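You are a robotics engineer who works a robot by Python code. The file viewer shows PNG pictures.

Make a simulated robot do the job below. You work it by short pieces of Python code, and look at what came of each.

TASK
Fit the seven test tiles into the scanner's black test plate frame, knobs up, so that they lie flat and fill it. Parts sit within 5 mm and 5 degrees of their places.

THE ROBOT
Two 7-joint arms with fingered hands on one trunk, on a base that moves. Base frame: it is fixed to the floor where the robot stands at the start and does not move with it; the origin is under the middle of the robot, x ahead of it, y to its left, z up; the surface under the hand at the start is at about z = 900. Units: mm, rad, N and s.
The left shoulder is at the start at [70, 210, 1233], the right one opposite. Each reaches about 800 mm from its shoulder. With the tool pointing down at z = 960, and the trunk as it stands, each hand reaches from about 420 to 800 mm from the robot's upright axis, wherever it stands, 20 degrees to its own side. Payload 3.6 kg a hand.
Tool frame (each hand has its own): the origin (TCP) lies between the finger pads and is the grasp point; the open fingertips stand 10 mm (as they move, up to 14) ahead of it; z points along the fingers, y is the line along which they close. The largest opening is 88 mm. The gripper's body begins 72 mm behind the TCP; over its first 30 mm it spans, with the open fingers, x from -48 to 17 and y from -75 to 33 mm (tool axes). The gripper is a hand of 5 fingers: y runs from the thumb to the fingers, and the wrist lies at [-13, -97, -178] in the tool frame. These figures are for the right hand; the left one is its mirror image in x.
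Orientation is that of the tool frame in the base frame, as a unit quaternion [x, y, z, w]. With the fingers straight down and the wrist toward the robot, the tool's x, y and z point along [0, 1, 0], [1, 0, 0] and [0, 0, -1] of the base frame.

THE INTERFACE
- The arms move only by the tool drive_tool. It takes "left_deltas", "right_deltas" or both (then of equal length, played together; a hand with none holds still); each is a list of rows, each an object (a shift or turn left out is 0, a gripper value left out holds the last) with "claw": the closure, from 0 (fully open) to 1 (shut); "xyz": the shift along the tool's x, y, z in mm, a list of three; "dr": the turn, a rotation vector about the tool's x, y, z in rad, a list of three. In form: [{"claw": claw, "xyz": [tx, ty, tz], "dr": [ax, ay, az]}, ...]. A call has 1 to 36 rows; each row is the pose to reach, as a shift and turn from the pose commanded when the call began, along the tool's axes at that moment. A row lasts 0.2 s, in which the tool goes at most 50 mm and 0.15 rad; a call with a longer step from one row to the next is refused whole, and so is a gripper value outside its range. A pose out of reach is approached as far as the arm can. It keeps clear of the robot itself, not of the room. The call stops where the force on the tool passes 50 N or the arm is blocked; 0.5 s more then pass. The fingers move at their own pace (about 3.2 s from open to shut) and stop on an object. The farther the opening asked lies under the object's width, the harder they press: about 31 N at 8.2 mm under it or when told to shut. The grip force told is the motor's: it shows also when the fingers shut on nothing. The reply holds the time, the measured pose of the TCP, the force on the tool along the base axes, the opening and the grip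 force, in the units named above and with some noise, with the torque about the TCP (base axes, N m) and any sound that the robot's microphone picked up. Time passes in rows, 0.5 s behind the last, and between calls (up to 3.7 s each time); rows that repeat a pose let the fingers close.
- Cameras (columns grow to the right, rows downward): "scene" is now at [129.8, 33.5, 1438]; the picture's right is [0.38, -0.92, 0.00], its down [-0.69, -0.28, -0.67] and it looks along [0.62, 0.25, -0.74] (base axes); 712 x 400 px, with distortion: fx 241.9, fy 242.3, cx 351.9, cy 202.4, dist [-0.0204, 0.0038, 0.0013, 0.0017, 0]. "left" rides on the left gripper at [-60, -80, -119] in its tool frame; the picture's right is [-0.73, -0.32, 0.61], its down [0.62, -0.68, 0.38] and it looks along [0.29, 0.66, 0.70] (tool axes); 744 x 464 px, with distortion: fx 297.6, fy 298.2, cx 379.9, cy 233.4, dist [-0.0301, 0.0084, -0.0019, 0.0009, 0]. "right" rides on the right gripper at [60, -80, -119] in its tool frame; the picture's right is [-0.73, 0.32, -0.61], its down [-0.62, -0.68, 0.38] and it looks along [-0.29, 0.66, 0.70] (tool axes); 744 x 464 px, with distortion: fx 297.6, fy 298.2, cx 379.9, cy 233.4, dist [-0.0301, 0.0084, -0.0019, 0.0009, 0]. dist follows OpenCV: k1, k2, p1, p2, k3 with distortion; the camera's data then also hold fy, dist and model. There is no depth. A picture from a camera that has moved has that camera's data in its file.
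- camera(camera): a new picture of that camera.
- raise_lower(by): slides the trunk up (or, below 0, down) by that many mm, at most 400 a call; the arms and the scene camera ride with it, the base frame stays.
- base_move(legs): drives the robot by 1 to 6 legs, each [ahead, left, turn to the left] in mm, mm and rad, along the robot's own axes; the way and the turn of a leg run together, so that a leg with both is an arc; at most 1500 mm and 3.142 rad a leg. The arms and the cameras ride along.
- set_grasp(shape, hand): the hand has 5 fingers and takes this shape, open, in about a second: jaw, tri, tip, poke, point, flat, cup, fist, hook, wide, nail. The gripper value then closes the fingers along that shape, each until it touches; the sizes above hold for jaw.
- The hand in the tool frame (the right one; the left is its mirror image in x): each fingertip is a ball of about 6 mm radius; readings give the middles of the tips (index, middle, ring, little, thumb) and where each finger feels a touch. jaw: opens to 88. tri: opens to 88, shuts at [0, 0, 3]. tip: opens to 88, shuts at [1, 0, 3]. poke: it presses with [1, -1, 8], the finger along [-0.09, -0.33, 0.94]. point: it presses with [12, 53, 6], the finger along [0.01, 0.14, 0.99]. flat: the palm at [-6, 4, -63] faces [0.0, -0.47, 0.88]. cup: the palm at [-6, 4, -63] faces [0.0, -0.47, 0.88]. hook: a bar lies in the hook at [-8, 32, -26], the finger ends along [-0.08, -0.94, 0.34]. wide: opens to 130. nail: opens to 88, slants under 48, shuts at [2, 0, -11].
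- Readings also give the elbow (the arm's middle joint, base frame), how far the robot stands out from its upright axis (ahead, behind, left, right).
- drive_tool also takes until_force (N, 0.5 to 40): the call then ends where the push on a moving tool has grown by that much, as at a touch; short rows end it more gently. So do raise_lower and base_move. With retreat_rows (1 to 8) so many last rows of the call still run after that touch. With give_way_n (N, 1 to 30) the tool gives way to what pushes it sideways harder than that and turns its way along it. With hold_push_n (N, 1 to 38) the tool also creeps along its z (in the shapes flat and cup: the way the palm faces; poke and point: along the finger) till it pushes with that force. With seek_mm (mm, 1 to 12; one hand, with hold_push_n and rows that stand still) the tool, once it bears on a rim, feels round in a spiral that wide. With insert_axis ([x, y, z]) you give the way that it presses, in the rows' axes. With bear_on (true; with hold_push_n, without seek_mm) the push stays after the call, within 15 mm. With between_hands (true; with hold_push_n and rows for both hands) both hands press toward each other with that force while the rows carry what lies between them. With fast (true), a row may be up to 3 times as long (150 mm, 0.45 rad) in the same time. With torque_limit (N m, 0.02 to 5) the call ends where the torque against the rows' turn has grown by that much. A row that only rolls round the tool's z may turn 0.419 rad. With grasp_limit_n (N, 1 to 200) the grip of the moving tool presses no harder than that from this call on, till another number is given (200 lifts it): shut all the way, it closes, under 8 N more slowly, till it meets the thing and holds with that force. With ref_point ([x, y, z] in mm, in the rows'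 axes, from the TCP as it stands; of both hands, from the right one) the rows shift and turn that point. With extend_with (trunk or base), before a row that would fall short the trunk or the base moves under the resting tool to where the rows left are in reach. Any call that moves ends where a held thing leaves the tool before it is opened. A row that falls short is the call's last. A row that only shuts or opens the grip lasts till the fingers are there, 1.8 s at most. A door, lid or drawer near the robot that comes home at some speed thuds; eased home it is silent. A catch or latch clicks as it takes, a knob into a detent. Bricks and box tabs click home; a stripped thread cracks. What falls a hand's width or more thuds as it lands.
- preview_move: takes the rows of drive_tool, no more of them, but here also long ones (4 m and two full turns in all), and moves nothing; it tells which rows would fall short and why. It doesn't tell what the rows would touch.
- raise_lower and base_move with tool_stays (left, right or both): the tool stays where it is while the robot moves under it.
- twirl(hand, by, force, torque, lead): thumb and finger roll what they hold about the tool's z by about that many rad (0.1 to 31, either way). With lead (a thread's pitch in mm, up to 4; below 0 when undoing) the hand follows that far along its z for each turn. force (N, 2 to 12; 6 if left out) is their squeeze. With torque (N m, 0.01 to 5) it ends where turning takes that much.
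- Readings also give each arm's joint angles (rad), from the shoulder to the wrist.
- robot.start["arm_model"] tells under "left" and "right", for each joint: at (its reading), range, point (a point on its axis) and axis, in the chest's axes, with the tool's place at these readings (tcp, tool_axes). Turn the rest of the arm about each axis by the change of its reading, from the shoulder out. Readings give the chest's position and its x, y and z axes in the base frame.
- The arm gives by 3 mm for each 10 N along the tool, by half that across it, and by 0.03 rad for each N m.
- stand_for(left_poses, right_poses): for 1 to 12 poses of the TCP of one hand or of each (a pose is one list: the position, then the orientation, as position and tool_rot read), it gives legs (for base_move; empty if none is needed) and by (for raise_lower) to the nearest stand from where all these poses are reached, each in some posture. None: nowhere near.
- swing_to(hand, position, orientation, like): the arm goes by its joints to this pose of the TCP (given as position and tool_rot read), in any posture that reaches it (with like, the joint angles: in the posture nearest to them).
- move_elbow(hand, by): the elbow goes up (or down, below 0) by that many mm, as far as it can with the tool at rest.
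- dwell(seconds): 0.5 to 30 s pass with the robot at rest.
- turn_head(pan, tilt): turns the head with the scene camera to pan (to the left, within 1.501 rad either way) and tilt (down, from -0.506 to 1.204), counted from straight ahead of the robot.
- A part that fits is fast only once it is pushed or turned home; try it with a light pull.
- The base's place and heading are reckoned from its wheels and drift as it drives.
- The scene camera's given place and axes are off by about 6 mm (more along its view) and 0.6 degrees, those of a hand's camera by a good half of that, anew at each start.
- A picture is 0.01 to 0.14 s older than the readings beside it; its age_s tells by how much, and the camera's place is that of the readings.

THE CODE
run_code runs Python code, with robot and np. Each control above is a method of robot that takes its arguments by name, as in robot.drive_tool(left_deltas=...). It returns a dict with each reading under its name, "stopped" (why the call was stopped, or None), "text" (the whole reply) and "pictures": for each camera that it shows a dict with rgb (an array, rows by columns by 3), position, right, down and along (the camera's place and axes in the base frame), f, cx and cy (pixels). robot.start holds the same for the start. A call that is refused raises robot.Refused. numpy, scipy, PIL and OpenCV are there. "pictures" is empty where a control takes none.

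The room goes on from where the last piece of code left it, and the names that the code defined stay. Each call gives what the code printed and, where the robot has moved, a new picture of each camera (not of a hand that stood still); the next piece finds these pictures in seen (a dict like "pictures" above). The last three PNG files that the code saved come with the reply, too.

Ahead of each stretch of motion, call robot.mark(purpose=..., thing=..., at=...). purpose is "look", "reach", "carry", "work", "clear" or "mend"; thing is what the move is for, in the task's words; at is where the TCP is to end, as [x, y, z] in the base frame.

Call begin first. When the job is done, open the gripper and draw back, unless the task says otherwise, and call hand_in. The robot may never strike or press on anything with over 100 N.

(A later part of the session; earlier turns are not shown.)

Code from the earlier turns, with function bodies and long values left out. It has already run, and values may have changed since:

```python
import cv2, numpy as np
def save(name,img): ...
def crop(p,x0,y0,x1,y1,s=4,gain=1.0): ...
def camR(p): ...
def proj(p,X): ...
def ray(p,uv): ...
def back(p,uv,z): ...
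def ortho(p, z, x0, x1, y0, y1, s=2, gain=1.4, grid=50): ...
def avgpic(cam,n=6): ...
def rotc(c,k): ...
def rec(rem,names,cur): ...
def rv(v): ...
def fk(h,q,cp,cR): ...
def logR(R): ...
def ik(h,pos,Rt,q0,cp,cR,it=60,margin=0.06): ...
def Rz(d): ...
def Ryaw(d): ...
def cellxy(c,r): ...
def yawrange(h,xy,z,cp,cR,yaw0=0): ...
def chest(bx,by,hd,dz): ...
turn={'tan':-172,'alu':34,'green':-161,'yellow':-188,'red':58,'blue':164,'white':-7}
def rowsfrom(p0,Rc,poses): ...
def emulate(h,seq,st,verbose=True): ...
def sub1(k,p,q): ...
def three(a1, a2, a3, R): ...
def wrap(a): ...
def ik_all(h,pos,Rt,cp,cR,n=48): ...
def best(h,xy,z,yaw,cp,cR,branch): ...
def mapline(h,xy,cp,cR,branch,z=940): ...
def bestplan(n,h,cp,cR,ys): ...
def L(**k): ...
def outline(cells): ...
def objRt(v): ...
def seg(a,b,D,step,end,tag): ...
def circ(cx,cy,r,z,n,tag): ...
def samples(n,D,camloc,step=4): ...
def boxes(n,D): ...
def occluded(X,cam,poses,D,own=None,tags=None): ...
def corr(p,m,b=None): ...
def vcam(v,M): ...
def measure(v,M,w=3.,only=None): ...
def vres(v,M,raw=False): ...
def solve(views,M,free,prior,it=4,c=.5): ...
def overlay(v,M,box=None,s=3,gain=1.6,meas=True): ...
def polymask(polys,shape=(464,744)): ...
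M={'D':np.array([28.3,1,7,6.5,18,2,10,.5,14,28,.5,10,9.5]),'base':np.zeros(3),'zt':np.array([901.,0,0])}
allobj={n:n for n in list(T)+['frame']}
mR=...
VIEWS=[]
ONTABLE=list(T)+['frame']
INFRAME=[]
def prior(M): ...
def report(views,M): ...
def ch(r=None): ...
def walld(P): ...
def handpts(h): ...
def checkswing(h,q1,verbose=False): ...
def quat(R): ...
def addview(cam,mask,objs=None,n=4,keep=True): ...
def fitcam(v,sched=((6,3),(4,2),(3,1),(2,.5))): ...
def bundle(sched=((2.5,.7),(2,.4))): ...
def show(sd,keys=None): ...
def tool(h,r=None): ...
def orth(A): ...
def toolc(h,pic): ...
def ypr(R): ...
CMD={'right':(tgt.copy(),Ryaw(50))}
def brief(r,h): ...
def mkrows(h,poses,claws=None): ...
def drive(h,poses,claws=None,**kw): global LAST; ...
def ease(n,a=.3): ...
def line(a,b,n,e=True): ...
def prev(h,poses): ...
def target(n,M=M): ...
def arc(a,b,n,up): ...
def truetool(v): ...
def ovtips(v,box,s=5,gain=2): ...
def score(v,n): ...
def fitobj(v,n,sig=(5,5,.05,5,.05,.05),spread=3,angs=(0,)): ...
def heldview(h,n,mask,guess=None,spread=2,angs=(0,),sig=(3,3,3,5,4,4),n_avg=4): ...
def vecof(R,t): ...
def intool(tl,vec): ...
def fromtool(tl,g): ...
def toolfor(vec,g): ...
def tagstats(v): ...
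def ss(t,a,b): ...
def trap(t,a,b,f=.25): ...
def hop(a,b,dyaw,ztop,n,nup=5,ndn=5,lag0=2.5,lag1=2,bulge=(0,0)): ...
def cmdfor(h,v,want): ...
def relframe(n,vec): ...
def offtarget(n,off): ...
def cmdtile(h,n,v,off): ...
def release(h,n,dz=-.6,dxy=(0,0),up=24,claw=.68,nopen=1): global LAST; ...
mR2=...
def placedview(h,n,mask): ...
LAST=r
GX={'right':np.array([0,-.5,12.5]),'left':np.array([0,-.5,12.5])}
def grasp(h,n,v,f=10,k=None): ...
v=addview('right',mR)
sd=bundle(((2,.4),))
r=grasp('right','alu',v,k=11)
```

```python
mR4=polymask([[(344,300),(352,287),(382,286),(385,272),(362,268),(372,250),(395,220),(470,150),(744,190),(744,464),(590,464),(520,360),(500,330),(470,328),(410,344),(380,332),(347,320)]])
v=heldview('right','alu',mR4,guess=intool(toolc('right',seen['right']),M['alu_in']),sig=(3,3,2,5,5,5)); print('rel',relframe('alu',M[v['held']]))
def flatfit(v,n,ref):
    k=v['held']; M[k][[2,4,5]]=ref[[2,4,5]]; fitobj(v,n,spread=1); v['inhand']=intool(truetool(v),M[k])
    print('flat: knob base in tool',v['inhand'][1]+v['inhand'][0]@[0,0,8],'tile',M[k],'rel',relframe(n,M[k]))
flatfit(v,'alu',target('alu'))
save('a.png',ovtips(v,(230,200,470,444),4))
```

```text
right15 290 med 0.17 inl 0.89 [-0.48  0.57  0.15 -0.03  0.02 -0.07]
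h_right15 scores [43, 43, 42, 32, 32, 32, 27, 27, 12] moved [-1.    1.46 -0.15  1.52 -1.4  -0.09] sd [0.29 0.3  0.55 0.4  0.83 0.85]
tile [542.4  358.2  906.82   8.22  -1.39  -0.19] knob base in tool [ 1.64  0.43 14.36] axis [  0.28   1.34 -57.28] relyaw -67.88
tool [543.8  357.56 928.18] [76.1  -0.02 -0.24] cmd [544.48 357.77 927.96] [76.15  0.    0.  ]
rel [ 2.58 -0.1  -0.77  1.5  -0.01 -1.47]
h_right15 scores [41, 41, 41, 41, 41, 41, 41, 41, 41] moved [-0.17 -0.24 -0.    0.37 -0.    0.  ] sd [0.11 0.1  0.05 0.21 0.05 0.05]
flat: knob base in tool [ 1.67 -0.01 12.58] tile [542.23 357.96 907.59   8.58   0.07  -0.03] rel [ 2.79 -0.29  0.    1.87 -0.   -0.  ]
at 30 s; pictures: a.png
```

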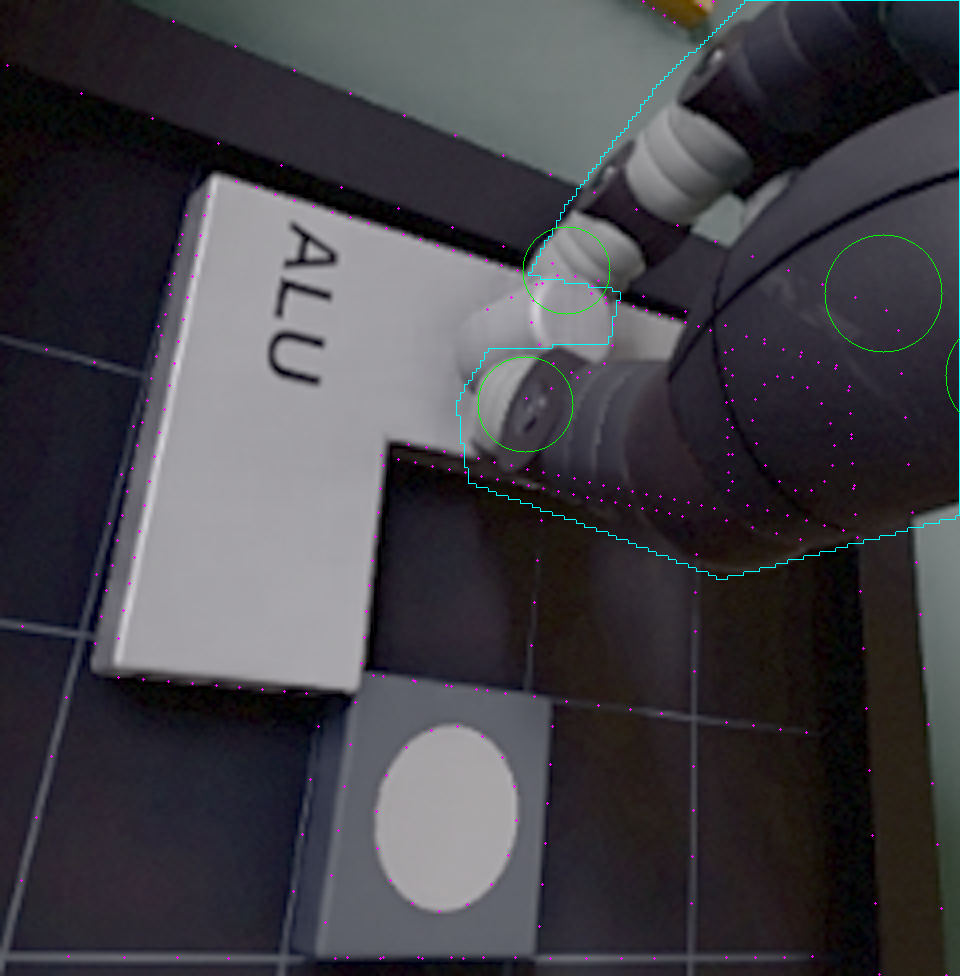

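```python
b=cmdtile('right','alu',v,[-.8,-.2,.2,.2])
r=drive('right',line(CMD['right'],b,3),until_force=4)
v=heldview('right','alu',mR4,guess=v['inhand'],sig=(3,3,2,5,5,5),spread=1); flatfit(v,'alu',target('alu'))
```

```text
t=30.8 stopped=None pos=[544.5, 360.1, 927.8] F=[-0.5, -0.4, 0.2] Tq=[-0.01, 0.03, 0.06] w=8.3 gf=9.7
  q=[1.571, 0.323, -1.974, 1.845, 1.082, -0.6, 0.588] tips=[[1.8, 11.7, 3.6], [-7.0, -2.4, -49.4], [-21.1, -5.2, -54.4], [-31.3, -5.3, -59.4], [0.1, -9.1, 2.0]]
  right_touch: [[1.5, 7.8, 3.7], None, None, None, [1.2, -5.2, 3.5]]
  right joints allow a turn about the tool's z of: [2.094, -0.175]
right16 285 med 0.18 inl 0.88 [-1.02 -0.49 -1.13  0.    0.16  0.  ]
h_right16 scores [44, 44, 44, 44, 44, 43, 31, 29, 26] moved [ 0.24  0.57 -0.71  0.45 -0.52 -0.37] sd [0.28 0.27 0.51 0.38 0.69 0.8 ]
tile [542.34 360.83 906.72   7.53  -0.6   -0.35] knob base in tool [ 1.66  0.66 14.29] axis [  0.26   0.37 -57.3 ] relyaw -67.06
tool [543.67 359.87 928.02] [74.59 -0.18 -0.19] cmd [544.14 361.3  928.16] [74.48  0.    0.  ]
h_right16 scores [41, 41, 41, 41, 41, 41, 41, 41, 41] moved [-0.31 -0.44 -0.    0.18  0.   -0.  ] sd [0.1  0.09 0.05 0.19 0.05 0.05]
flat: knob base in tool [ 1.77  0.08 12.43] tile [542.03 360.39 907.59   7.71   0.07  -0.03] rel [ 0.35 -0.21 -0.    1.    0.    0.  ]
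at 31 s; pictures: scene
```

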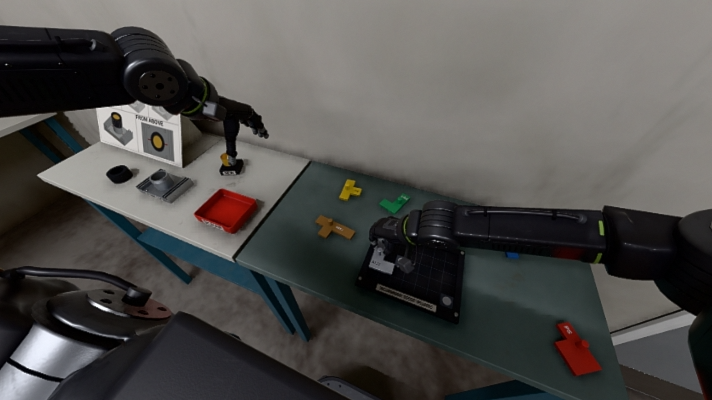

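```python
M['alu_in0']=M['alu_in'].copy(); INFRAME.append('alu_in0')
for w_ in VIEWS:
    if w_['objs'].get('alu')=='alu_in': w_['objs']['alu']='alu_in0'
M['alu_in']=M[v['held']].copy()
r=release('right','ALU',dz=-.2,dxy=(-.15,1.3),nopen=2)
mR5=polymask([[(333,315),(350,304),(380,305),(398,280),(365,268),(368,240),(410,190),(470,150),(744,190),(744,464),(590,464),(540,385),(502,326),(415,370),(335,348)]])
v,sd=placedview('right','alu',mR5)
save('a.png',overlay(v,M,(170,200,470,464),3,2))
```

```text
t=33.9 stopped=None pos=[543.7, 362.2, 952.4] F=[-0.6, -0.3, 0.4] Tq=[-0.02, -0.01, -0.03] w=27.4 gf=0.0
  q=[1.616, 0.332, -1.948, 1.874, 1.141, -0.628, 0.576] tips=[[-0.2, 19.8, 3.0], [-7.2, -4.5, -40.3], [-21.1, -5.4, -47.1], [-30.7, -5.8, -52.6], [-0.1, -21.3, 2.9]]
  right joints allow a turn about the tool's z of: [2.094, -0.175]
alu_in scores [56, 56, 56, 56, 56, 56, 56, 56, 56] moved [-0.44  1.11 -0.   -0.98  0.   -0.  ] sd [0.09 0.07 0.05 0.14 0.05 0.05]
right17 424 med 0.14 inl 0.90 [-0.15 -0.12  0.47 -0.01  0.05 -0.04]
alu [-0.81 -0.46 -0.03  0.01  0.   -0.02]
at 34 s; pictures: scene, right, a.png
```

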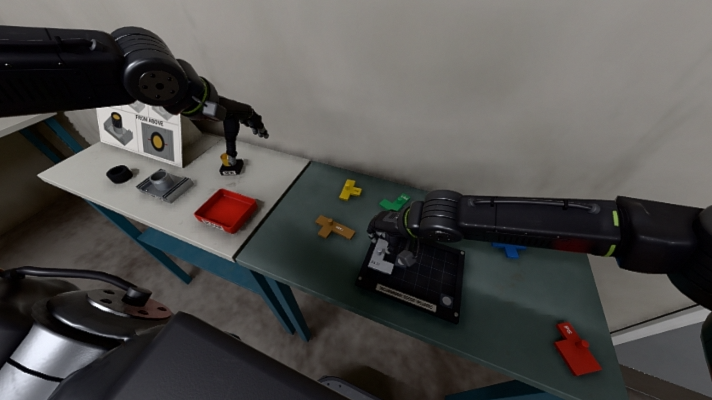

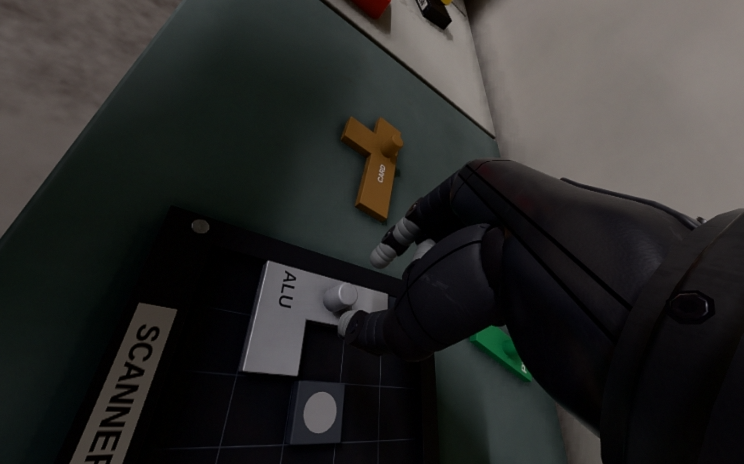

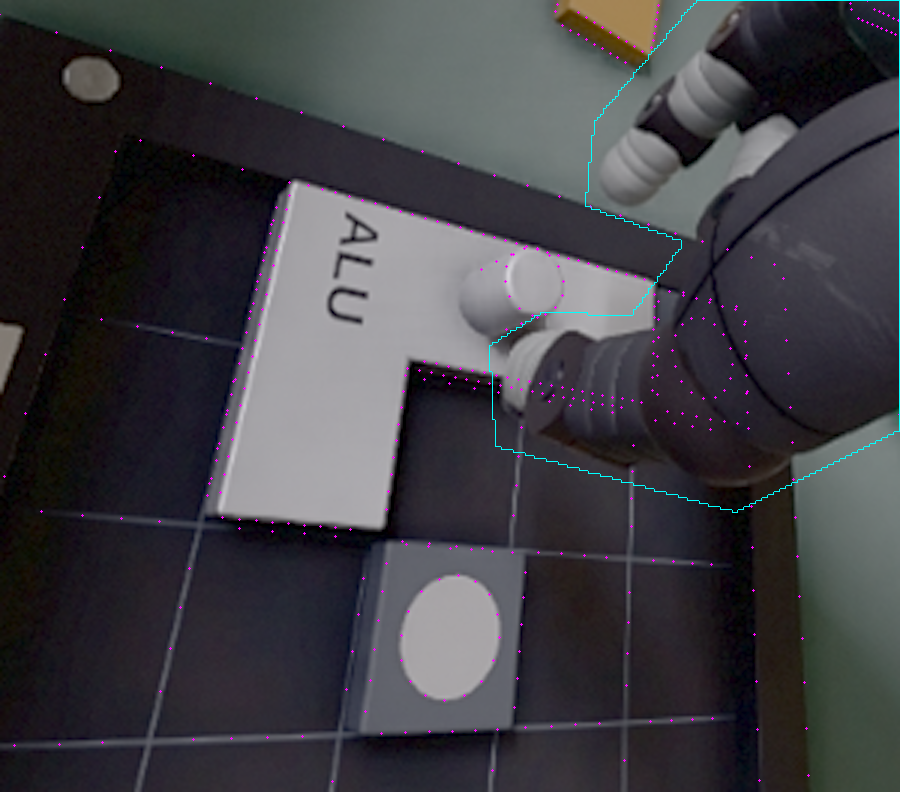

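```python
GX={'right':np.array([.3,-.3,12.5]),'left':np.array([-.3,-.3,12.5])}
NAME={'alu':'ALU test tile','white':'white HDPE test tile','blue':'blue PVC test tile','red':'red PS test tile','tan':'brown CARD test tile','green':'green PET test tile','yellow':'yellow PP test tile'}
def hoverpose(h,n,yaw,up=22):
    R=Ryaw(yaw); return (M[n][:3]+[0,0,M['D'][2]+up]-R@GX[h],R)
def yawof(h): return ypr(CMD[h][1])[0]
def nrows(a,b,dyaw,vmax=38,wmax=.14): return int(np.ceil(max(np.linalg.norm((b[0]-a[0])[:2])/vmax,abs(np.radians(dyaw))/wmax)/.75))
def reach(h,n,yaw,y0=None,ztop=965,bulge=(0,0),go=True):
    a=CMD[h]; b=hoverpose(h,n,yaw); dy=yaw-(yawof(h) if y0 is None else y0); k=max(8,nrows(a,b,dy)+1)
    path=hop(a,b,dy,ztop,k,3,5,0,1,bulge)
    pr=prev(h,path)
    print('wall',min(walld(handpts(h)@R.T+p).min() for p,R in path))
    if go and 'every row is in reach' in pr:
        robot.mark(purpose='reach',thing=NAME[n],at=(b[0]-[0,0,22]).round(1).tolist())
        return drive(h,path,.68)
def lookpick(h,n,mask):
    v=addview(h,mask); fitcam(v); report([v],M); print('score',score(v,n)); measure(v,M,2)
    p,R=truetool(v); print('knob base in tool',R.T@(M[n][:3]+[0,0,8]-p),ypr(R))
    save('a.png',ovtips(v,(200,170,540,440),3,1.6)); return v
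r=reach('right','white',40)
v=lookpick('right','white',mR5)
```

```text
every row is in reach
wall -1.7964807062110295
t=36.5 stopped=None pos=[740.7, 242.4, 944.2] F=[0.1, -0.5, 0.0] Tq=[0.03, 0.01, 0.01] w=27.4 gf=0.1
  q=[1.604, 0.469, -1.967, 1.429, 1.299, -0.614, 0.574] tips=[[-0.2, 19.8, 3.0], [-7.2, -4.5, -40.3], [-21.1, -5.4, -47.1], [-30.7, -5.8, -52.6], [-0.1, -21.3, 2.9]]
  right joints allow a turn about the tool's z of: [1.92, -0.175]
right18 276 med 0.14 inl 0.91 [-1.2   0.25  0.24 -0.03  0.02 -0.01]
score 77.57337831124259
knob base in tool [ 0.03 -0.33 34.22] [39.9  -0.29  0.18]
at 36 s; pictures: scene, right, a.png
```

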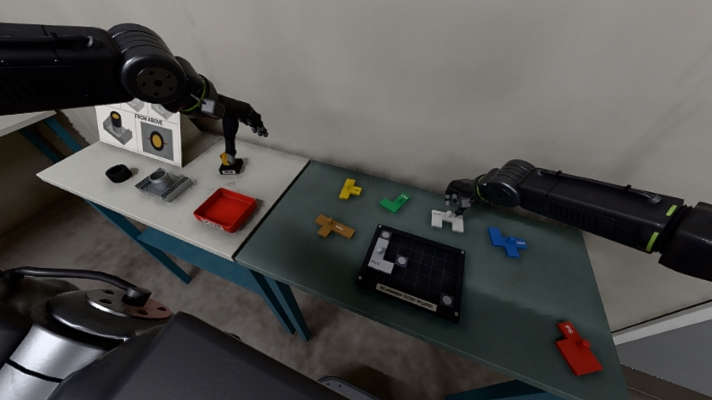

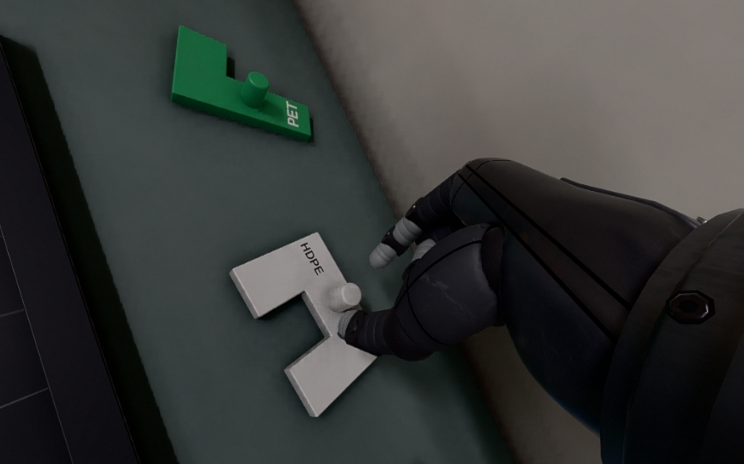

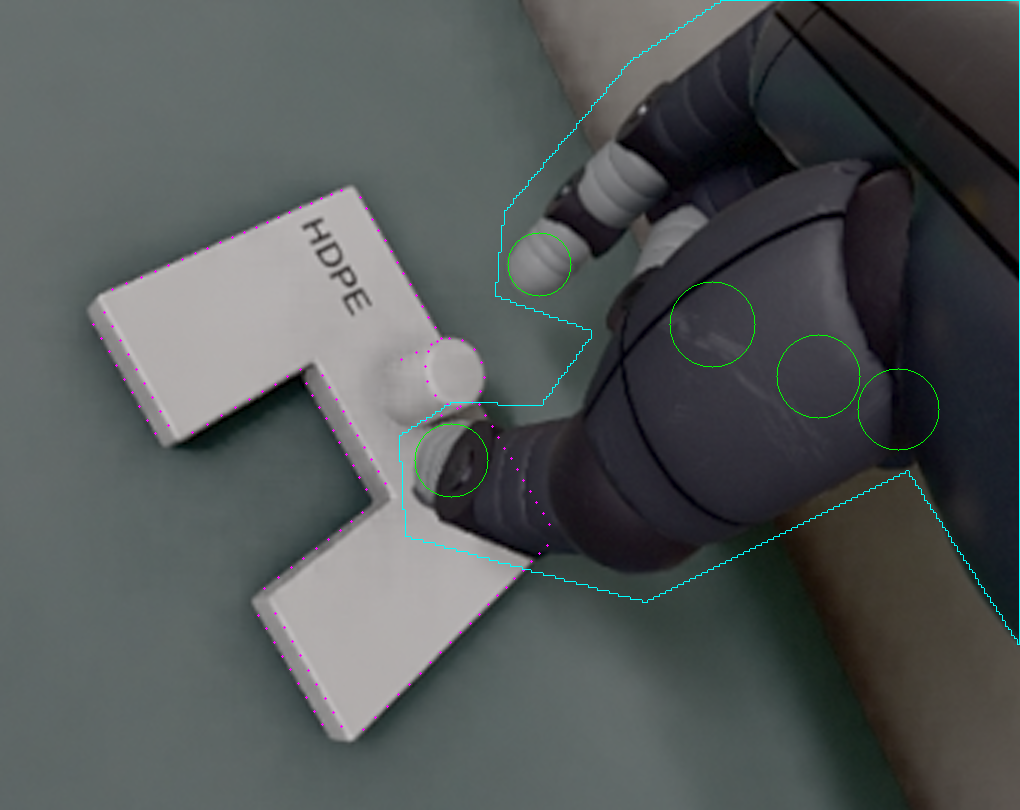

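```python
handpts_open=handpts
def handpts(h):
    s=1 if h=='right' else -1
    return np.array([[x*s,y,z] for x,y,z in [(8,30,9),(-8,30,9),(0,-30,9),(15,45,-35),(-45,38,-50),(17,33,-100),(-48,33,-100),(-60,-60,-150),(85,-80,-119),(70,-105,-125),(70,-60,-140),(60,-80,-95)]])
r=grasp('right','white',v)
def lookheld0(h,n,mask):
    v=heldview(h,n,mask,sig=(3,3,2,5,5,5),spread=1.5); flatfit(v,n,M[n]); VIEWS.append(v); ONTABLE.append(v['held']); print('was',M[n])
    save('a.png',ovtips(v,(200,170,540,464),3,1.6)); return v
vg=lookheld0('right','white',mR4)
```

```text
shift [  0.08  -0.33 -21.75]
t=38.0 stopped=None pos=[741.9, 241.7, 922.2] F=[-0.4, 0.3, 0.1] Tq=[-0.01, -0.03, -0.01] w=24.3 gf=0.1
  q=[1.559, 0.459, -1.97, 1.405, 1.262, -0.585, 0.585] tips=[[-0.1, 19.6, 2.8], [-7.2, -4.5, -40.3], [-21.1, -5.4, -47.1], [-30.7, -5.8, -52.6], [-0.7, -18.7, 2.6]]
  right joints allow a turn about the tool's z of: [1.92, 0.0]
t=39.7 stopped=None pos=[741.9, 241.6, 922.1] F=[0.1, -0.2, 0.3] Tq=[-0.02, 0.02, 0.03] w=8.3 gf=9.8
  q=[1.559, 0.459, -1.97, 1.405, 1.26, -0.585, 0.586] tips=[[0.0, 9.9, 3.4], [-6.8, -2.5, -45.0], [-20.5, -5.5, -51.6], [-29.8, -7.1, -57.1], [-0.2, -9.9, 2.1]]
  left_mean force: [0.06, -0.07, 0.0]
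  right_mean force: [0.23, -0.08, 0.18]
  right_touch: [[-0.2, 7.3, 3.9], None, None, None, [0.4, -6.1, 1.3]]
  right joints allow a turn about the tool's z of: [1.92, 0.0]
right19 145 med 0.25 inl 0.86 [-1.1   0.42  0.13 -0.07 -0.   -0.03]
h_right19 scores [80, 80, 80, 80, 80, 80, 80, 80, 45] moved [-1.23 -1.02  0.66  0.92 -0.71  0.51] sd [0.12 0.06 0.14 0.12 0.23 0.33]
tile [739.86 240.24 901.92  14.66  -0.65   0.49] knob base in tool [ 0.28 -0.45 13.21] axis [  0.18   0.47 -57.3 ] relyaw -25.23
tool [740.5  240.45 922.13] [39.89 -0.21  0.24] cmd [741.59 240.89 921.98] [40.  0.  0.]
h_right19 scores [62, 61, 61, 61, 61, 61, 61, 61, 61] moved [ 0.41  0.17  0.03  0.16 -0.02  0.01] sd [0.07 0.07 0.05 0.13 0.05 0.05]
flat: knob base in tool [ 0.12 -0.14 12.85] tile [740.26 240.41 901.29  14.81   0.04  -0.01] rel [  2.57 126.54  -6.27   8.09  -0.01  -0.04]
was [741.09 241.26 901.26  13.74   0.06  -0.02]
at 40 s; pictures: scene, right, a.png
```

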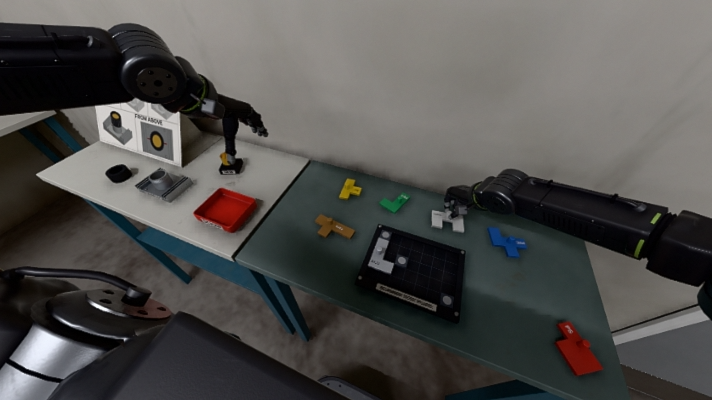

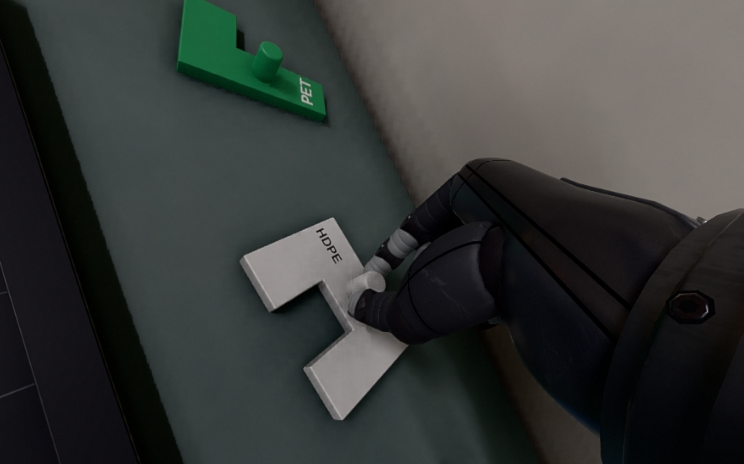

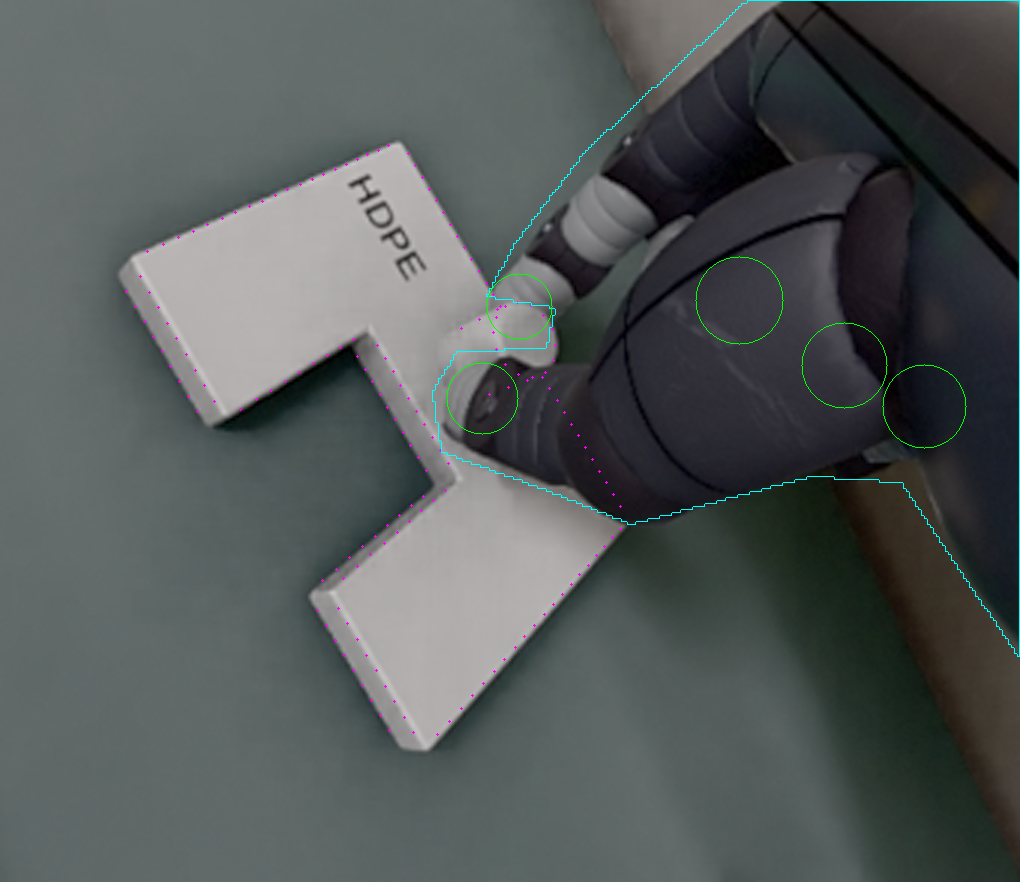

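```python
for k in ['h_right19','h_right10']: ONTABLE.remove(k)
VIEWS=[w_ for w_ in VIEWS if 'held' not in w_]
def lookheld0(h,n,mask):
    v=heldview(h,n,mask,sig=(3,3,.5,5,1,1),spread=1.5); print('was',M[n])
    save('a.png',ovtips(v,(200,170,540,464),3,1.6)); return v
def carry(h,n,v,off=(0,0,11.5),y0=None,ztop=962,bulge=(0,0),go=True):
    a=CMD[h]; tl=truetool(v); want=toolfor(offtarget(n,off),v['inhand'])
    dy=ypr(want[1])[0]-ypr(tl[1])[0]; dy=turn[n]+(dy-turn[n]+180)%360-180
    b=(want[0],Rz(dy)@a[1]); k=max(10,nrows(a,b,dy)+4)
    path=hop(a,b,dy,ztop,k,4,5,2,2); print('turn',dy,'rows',k,b[0])
    pr=prev(h,path+([(b[0]-[0,0,12],b[1])] if k<36 else []))
    wd=min(walld(handpts(h)@R.T+p).min() for p,R in path); print('wall',wd)
    if go and 'every row is in reach' in pr and wd>8:
        robot.mark(purpose='carry',thing=NAME[n],at=(b[0]-[0,0,off[2]]).round(1).tolist())
        return drive(h,path)
def lookheld(h,n,mask,G,box=(170,170,570,464),sig=(3,3,2,5,5,5),spread=1.5,angs=(0,)):
    v=heldview(h,n,mask,guess=G,sig=sig,spread=spread,angs=angs); print('rel',relframe(n,M[v['held']]))
    save('a.png',overlay(v,M,box,3,1.9)); return v
fitobj(vg,'white',(3,3,2,5,5,5),0); vg['inhand']=intool(truetool(vg),M[vg['held']])
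r=carry('right','white',vg,(-1,-1,11.5),ztop=950)
v=lookheld('right','white',mR4,vg['inhand'])
```

```text
h_right19 scores [80] moved [-0.41 -0.17  0.64 -0.16 -0.68  0.5 ] sd [0.12 0.06 0.14 0.12 0.23 0.33]
turn -7.9367292675059105 rows 10 [613.63 228.89 939.22]
every row is in reach
wall 19.768999028742964
t=42.0 stopped=None pos=[612.8, 229.3, 940.5] F=[-0.6, -0.8, -0.7] Tq=[0.0, -0.01, 0.0] w=8.3 gf=9.6
  q=[1.581, 0.656, -1.953, 2.033, 0.749, -0.929, 1.265] tips=[[0.0, 9.9, 3.4], [-6.7, -2.2, -48.8], [-20.6, -4.2, -54.1], [-31.0, -4.5, -58.9], [-0.2, -9.9, 2.1]]
  right_touch: [[0.2, 7.1, 2.8], None, None, None, [0.0, -6.0, 2.3]]
  right joints allow a turn about the tool's z of: [2.269, -0.524]
right20 547 med 0.14 inl 0.91 [-0.85 -0.92  0.4   0.01 -0.03 -0.02]
h_right20 scores [74, 74, 74, 74, 74, 74, 74, 74, 74] moved [ 0.01 -0.27  0.16 -0.12 -0.91 -0.22] sd [0.12 0.06 0.13 0.14 0.31 0.32]
tile [612.45 228.3  920.04   6.75  -1.35   0.24] knob base in tool [ 0.16 -0.56 13.06] axis [  1.06   0.76 -57.29] relyaw -25.35
tool [613.07 228.64 940.09] [32.1  -0.04  0.16] cmd [613.63 228.89 939.22] [32.06  0.    0.  ]
rel [-0.38 -1.8  12.53  0.03 -0.42 -1.38]
at 42 s; pictures: scene, right, a.png
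```

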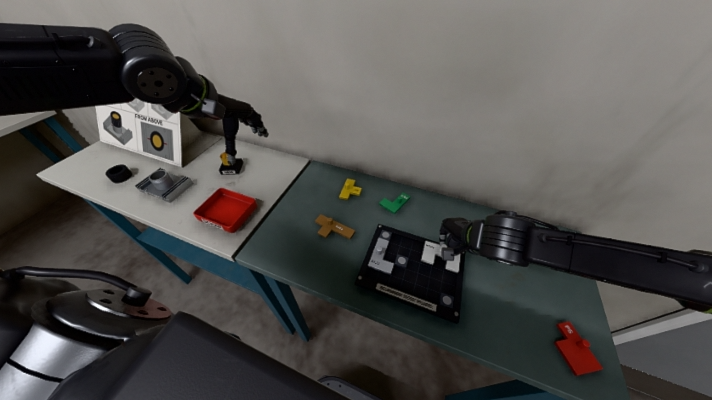

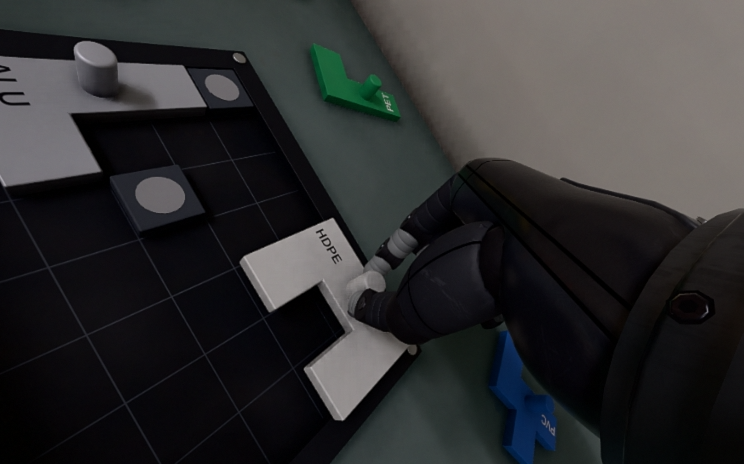

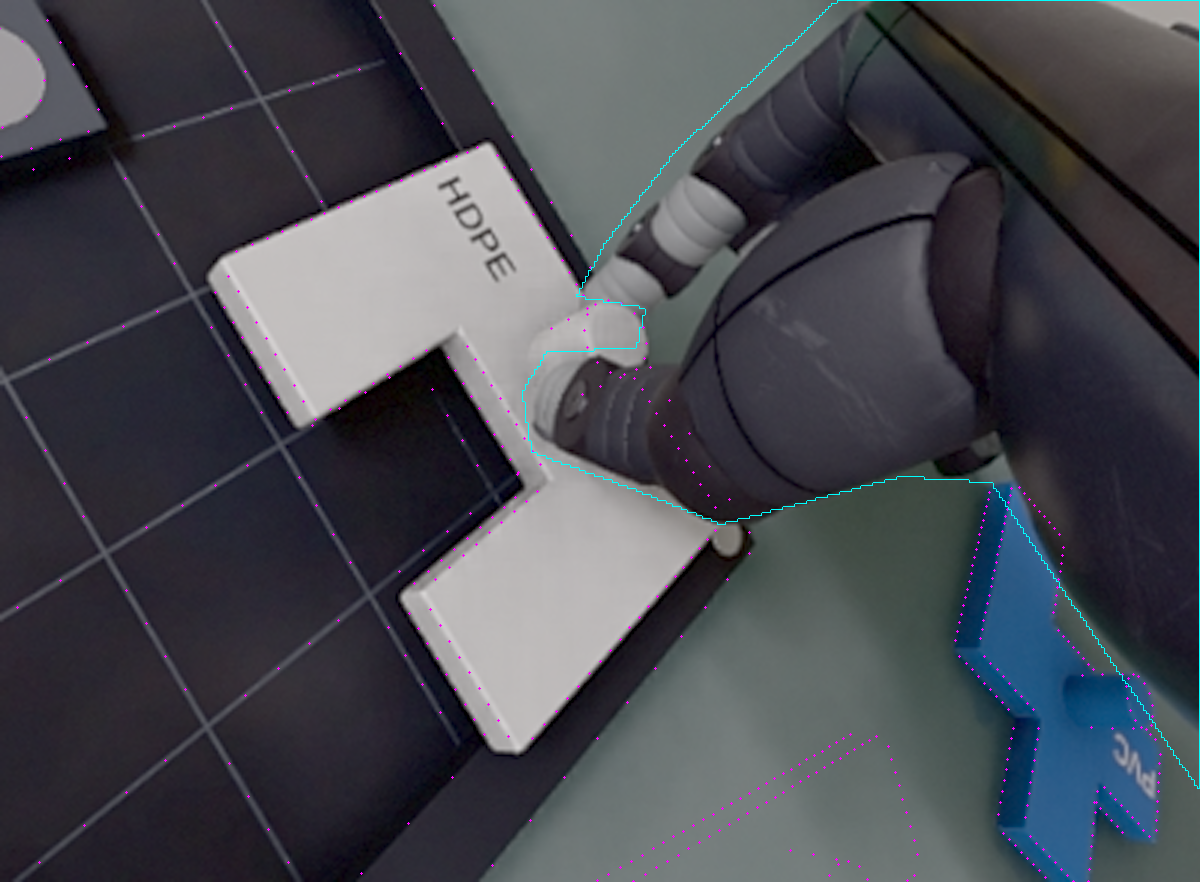

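```python
def heldview(h,n,mask,guess=None,spread=2,angs=(0,),sig=(3,3,3,5,4,4),n_avg=4):
    o={k:b for k,b in allobj.items() if k!=n}
    v=addview(h,mask,o,n=n_avg,keep=False); k='h_'+v['id']; M[k]=M[allobj[n]].copy(); v['objs'][n]=k
    if guess is not None: M[k]=fromtool(toolc(h,v['pic']),guess)
    ke='e_'+v['id']
    for w,c in ((6,3),(4,2),(3,1),(2,.5),(2,.4)):
        measure(v,M,w,list(o)); solve([v],M,[ke],lambda M:M[ke]/[1.,1.,1.,.1,.1,.1],3,c)
    report([v],M)
    if guess is not None: M[k]=fromtool(truetool(v),guess)
    fitobj(v,n,sig,spread,angs); v['held']=k
    v['inhand']=intool(truetool(v),M[k])
    print('knob base in tool',v['inhand'][1]+v['inhand'][0]@[0,0,8],'axis',v['inhand'][0][:2,2]*57.3,'relyaw',(M[k][3]-ypr(truetool(v)[1])[0]).round(2))
    print('tool',truetool(v)[0],ypr(truetool(v)[1]),'cmd',CMD[h][0],ypr(CMD[h][1]),'err(frame)',objRt(M['frame'])[0].T@(truetool(v)[0]-CMD[h][0]))
    return v
b1=cmdtile('right','white',v,[-.4,-1.3,3]); b2=cmdtile('right','white',v,[.2,1.0,0])
path=line(CMD['right'],b1,4,False)+line(b1,b2,3,False)
r=drive('right',path,until_force=4)
v=lookheld('right','white',mR4,v['inhand'])
```

```text
t=43.9 stopped=None pos=[615.9, 228.0, 927.7] F=[-0.9, 0.9, 0.8] Tq=[-0.01, 0.0, -0.02] w=8.3 gf=9.4
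  q=[1.539, 0.668, -1.955, 2.014, 0.696, -0.892, 1.276] tips=[[0.0, 9.9, 3.4], [-6.7, -2.2, -48.8], [-20.6, -4.2, -54.1], [-31.0, -4.5, -58.9], [-0.2, -9.9, 2.1]]
  right_touch: [[-0.2, 7.6, 2.7], None, None, None, [0.4, -6.3, 2.0]]
  right joints allow a turn about the tool's z of: [2.443, -0.524]
right21 551 med 0.16 inl 0.91 [-0.28  0.56  0.39 -0.01 -0.1  -0.1 ]
h_right21 scores [75, 75, 75, 75, 75, 75, 75, 75, 75] moved [-0.13  0.15  0.17 -0.09  0.07 -0.08] sd [0.12 0.06 0.13 0.14 0.29 0.31]
knob base in tool [ 0.37 -0.58 11.89] axis [1.05 0.66] relyaw -25.44
tool [615.69 227.37 927.31] [32.18  1.24 -0.13] cmd [616.4  228.16 926.69] [32.03  1.42 -0.26] err(frame) [ 0.69 -0.8   0.62]
rel [ 0.59  0.69 -0.09  0.02  0.1  -0.08]
at 44 s; pictures: scene, right, a.png
```

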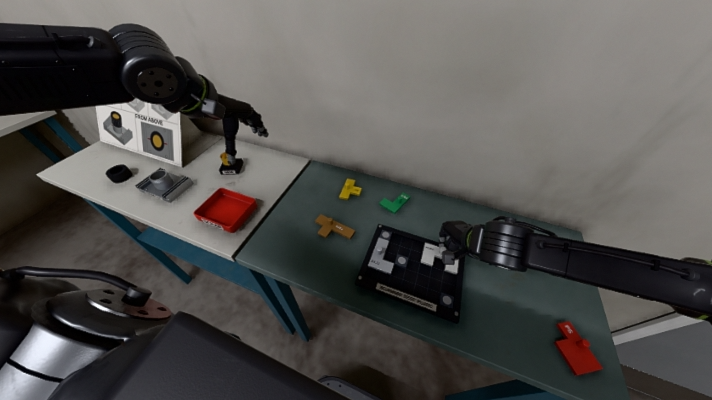

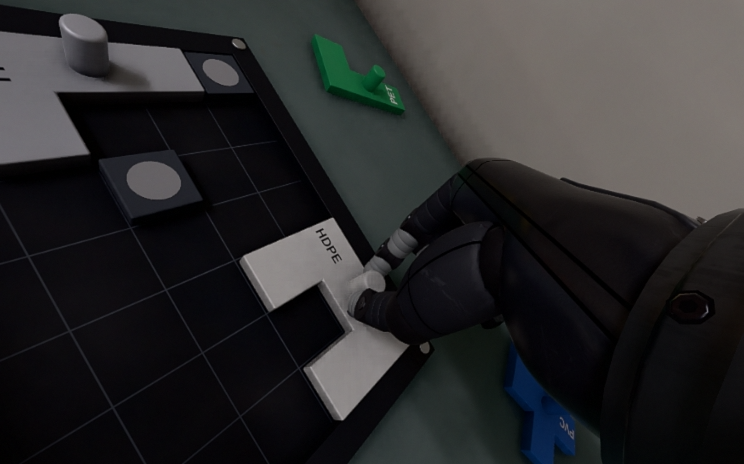

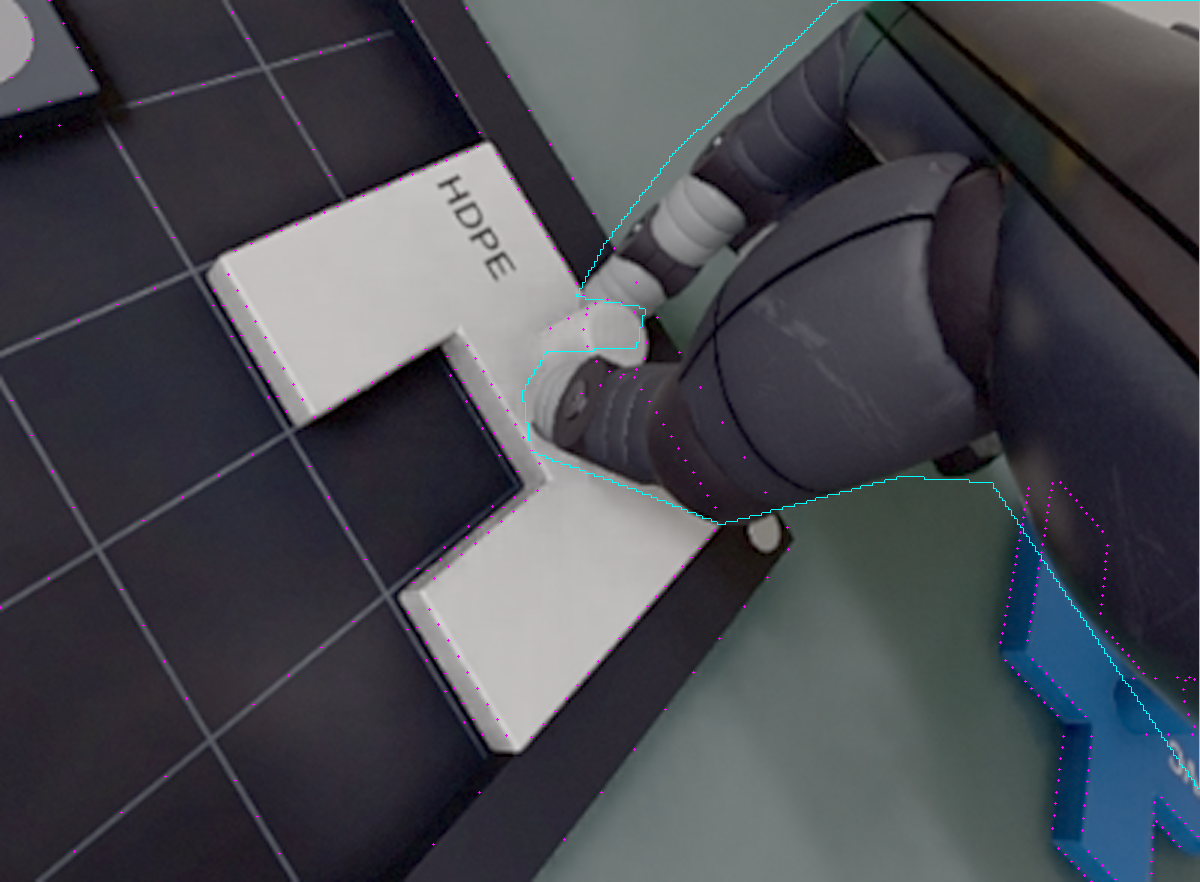

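```python
M['white_in']=M[v['held']].copy()
def release(h,n,dz=-.3,duv=(0,0),up=24,claw=.68,nopen=1):
    global LAST
    d=objRt(M['frame'])[0]@np.array([*duv,dz]); a=(CMD[h][0]+d,CMD[h][1]); b=(a[0]+[0,0,up],Ryaw(ypr(a[1])[0]))
    robot.mark(purpose='clear',thing=NAME[n],at=b[0].round(1).tolist())
    rows=mkrows(h,[a]+[a]*nopen+line(a,b,5),claw); del rows[0]['claw']
    r=robot.drive_tool(**{h+'_deltas':rows}); LAST=r; CMD[h]=b; brief(r,h); return r
r=release('right','white',duv=(-.45,0))
v,sd=placedview('right','white',mR5); show(sd,['D','frame','blue'])
save('a.png',overlay(v,M,(170,170,570,464),3,1.9))
```

```text
t=46.6 stopped=None pos=[616.2, 228.4, 948.8] F=[-0.6, 0.7, -0.2] Tq=[-0.01, 0.01, -0.01] w=27.3 gf=0.0
  q=[1.607, 0.663, -1.953, 2.039, 0.773, -0.923, 1.257] tips=[[0.1, 21.2, 4.6], [-6.8, -2.7, -41.2], [-21.0, -6.2, -47.4], [-31.0, -6.1, -52.4], [0.1, -21.3, 2.5]]
  right joints allow a turn about the tool's z of: [2.269, -0.524]
white_in scores [82, 82, 82, 82, 82, 82, 82, 82, 82] moved [-0.02 -0.    0.    0.04  0.   -0.  ] sd [0.07 0.06 0.05 0.12 0.05 0.05]
right22 762 med 0.12 inl 0.94 [-0.18 -0.39  0.84  0.05  0.   -0.03]
white [ 0.61  0.67  0.01  0.03  0.   -0.01]
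alu [-0.78 -0.41 -0.03  0.02  0.   -0.01]
D [28.03  0.45  7.85  6.24 17.35  6.22 12.54  0.28 14.28 25.76  0.74 13.26  9.06  0.67] [0.04 0.03 0.2  0.04 0.13 0.14 0.24 0.13 0.18 0.6  0.05 0.15 0.03 0.21]
frame [552.03 277.22 901.13   6.72   0.08  -0.03] [0.59 0.57 1.83 0.08 0.06 0.07]
blue [733.88  81.12 901.02  21.78   0.07  -0.03] [0.65 0.66 1.88 0.15 0.07 0.07]
at 47 s; pictures: scene, right, a.png
```

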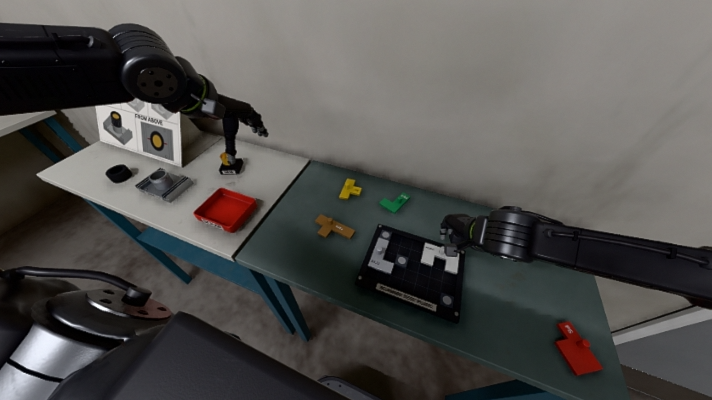

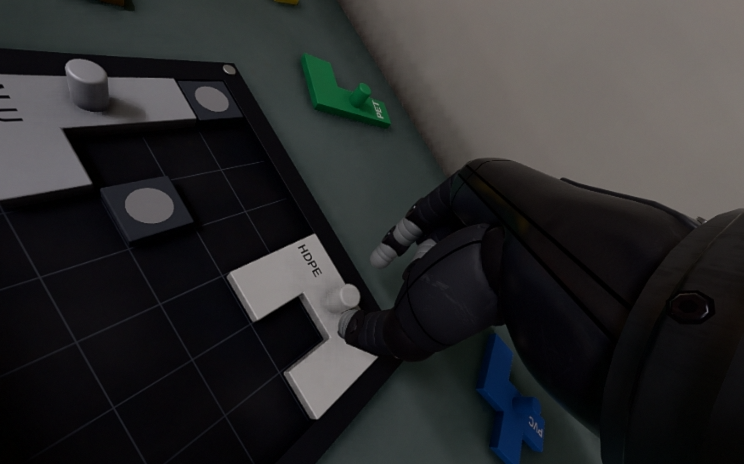

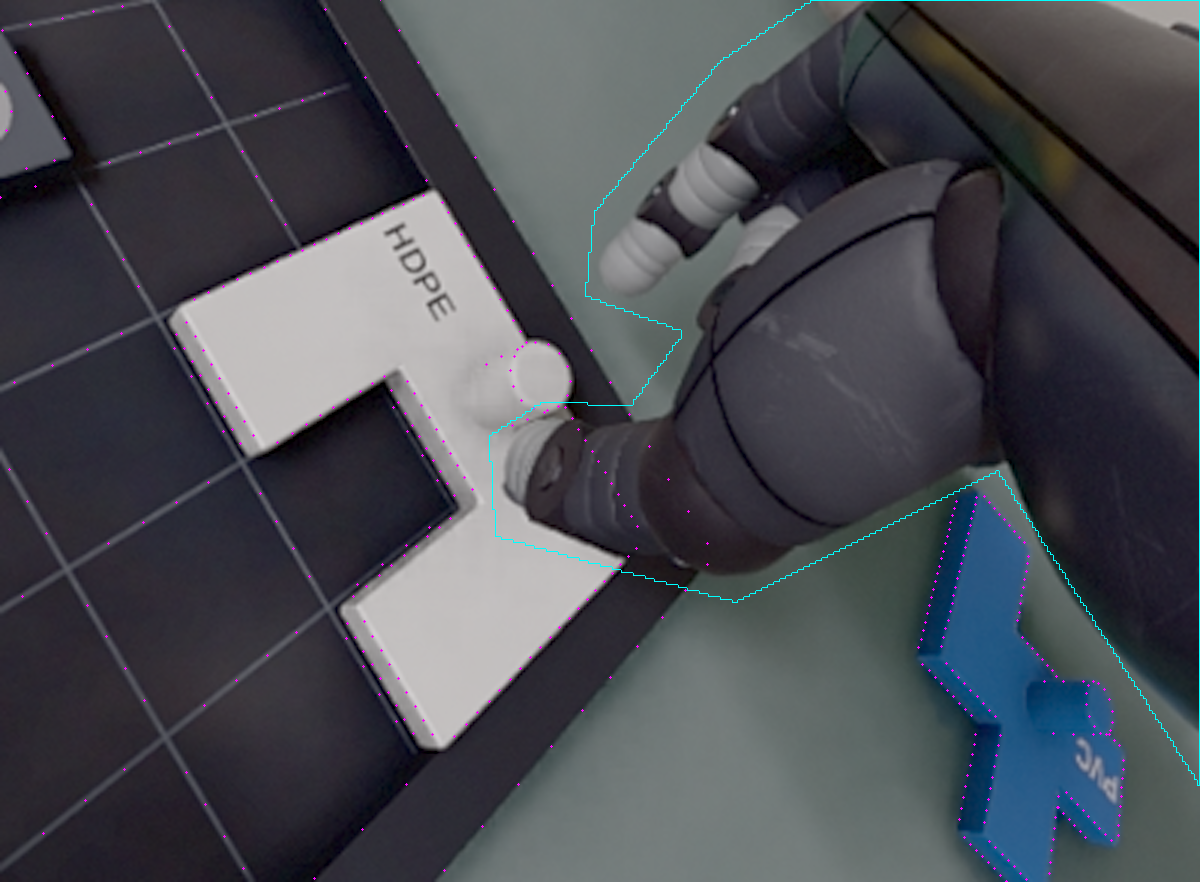

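```python
def prevplan(h,n,y,y0=None,via=None):
    a=CMD[h]; b=hoverpose(h,n,y); y0=yawof(h) if y0 is None else y0; tp=target(n); dy=turn[n]+(tp[3]-M[n][3]-turn[n]+180)%360-180
    c=(b[0]-[0,0,22],b[1]); d=(tp[:3]+[0,0,32],Ryaw(y+dy))
    path=hop(a,b,y-y0,965,10,3,5,0,1)+[c]+hop(c,d,dy,962,22,4,5,2,2)+[(d[0]-[0,0,12],d[1])]
    print(n,y,round(y+dy),end=': '); return prev(h,path)
for y in [-20,-30,-40,-50,-60]: prevplan('right','blue',y)
```

```text
blue -20 145: every row is in reach
blue -30 135: every row is in reach
blue -40 125: every row is in reach
blue -50 115: every row is in reach
blue -60 105: every row is in reach
at 47 s; pictures: scene
```

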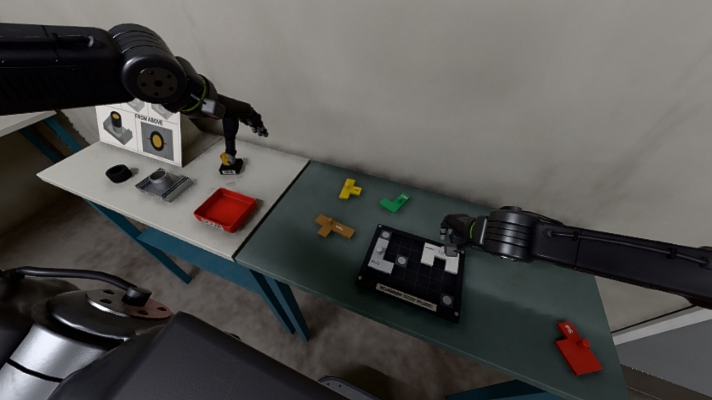

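```python
r=reach('right','blue',-42,ztop=958)
v=lookpick('right','blue',mR5)
```

```text
every row is in reach
wall 60.14814418872627
t=49.7 stopped=None pos=[733.7, 79.5, 944.8] F=[-0.1, -0.8, 0.2] Tq=[0.01, 0.01, 0.01] w=27.3 gf=0.1
  q=[1.721, 0.56, -2.131, 1.592, 1.054, -1.316, 2.037] tips=[[0.1, 21.2, 4.6], [-6.8, -2.7, -41.2], [-21.0, -6.2, -47.4], [-31.0, -6.1, -52.4], [0.1, -21.3, 2.5]]
  right joints allow a turn about the tool's z of: [0.873, -1.222]
right23 122 med 0.10 inl 0.98 [-1.19 -0.24  0.95  0.3  -0.11 -0.14]
score 66.64951972671567
knob base in tool [ 1.3  -1.59 35.38] [-41.58   0.18   0.02]
at 50 s; pictures: scene, right, a.png
```

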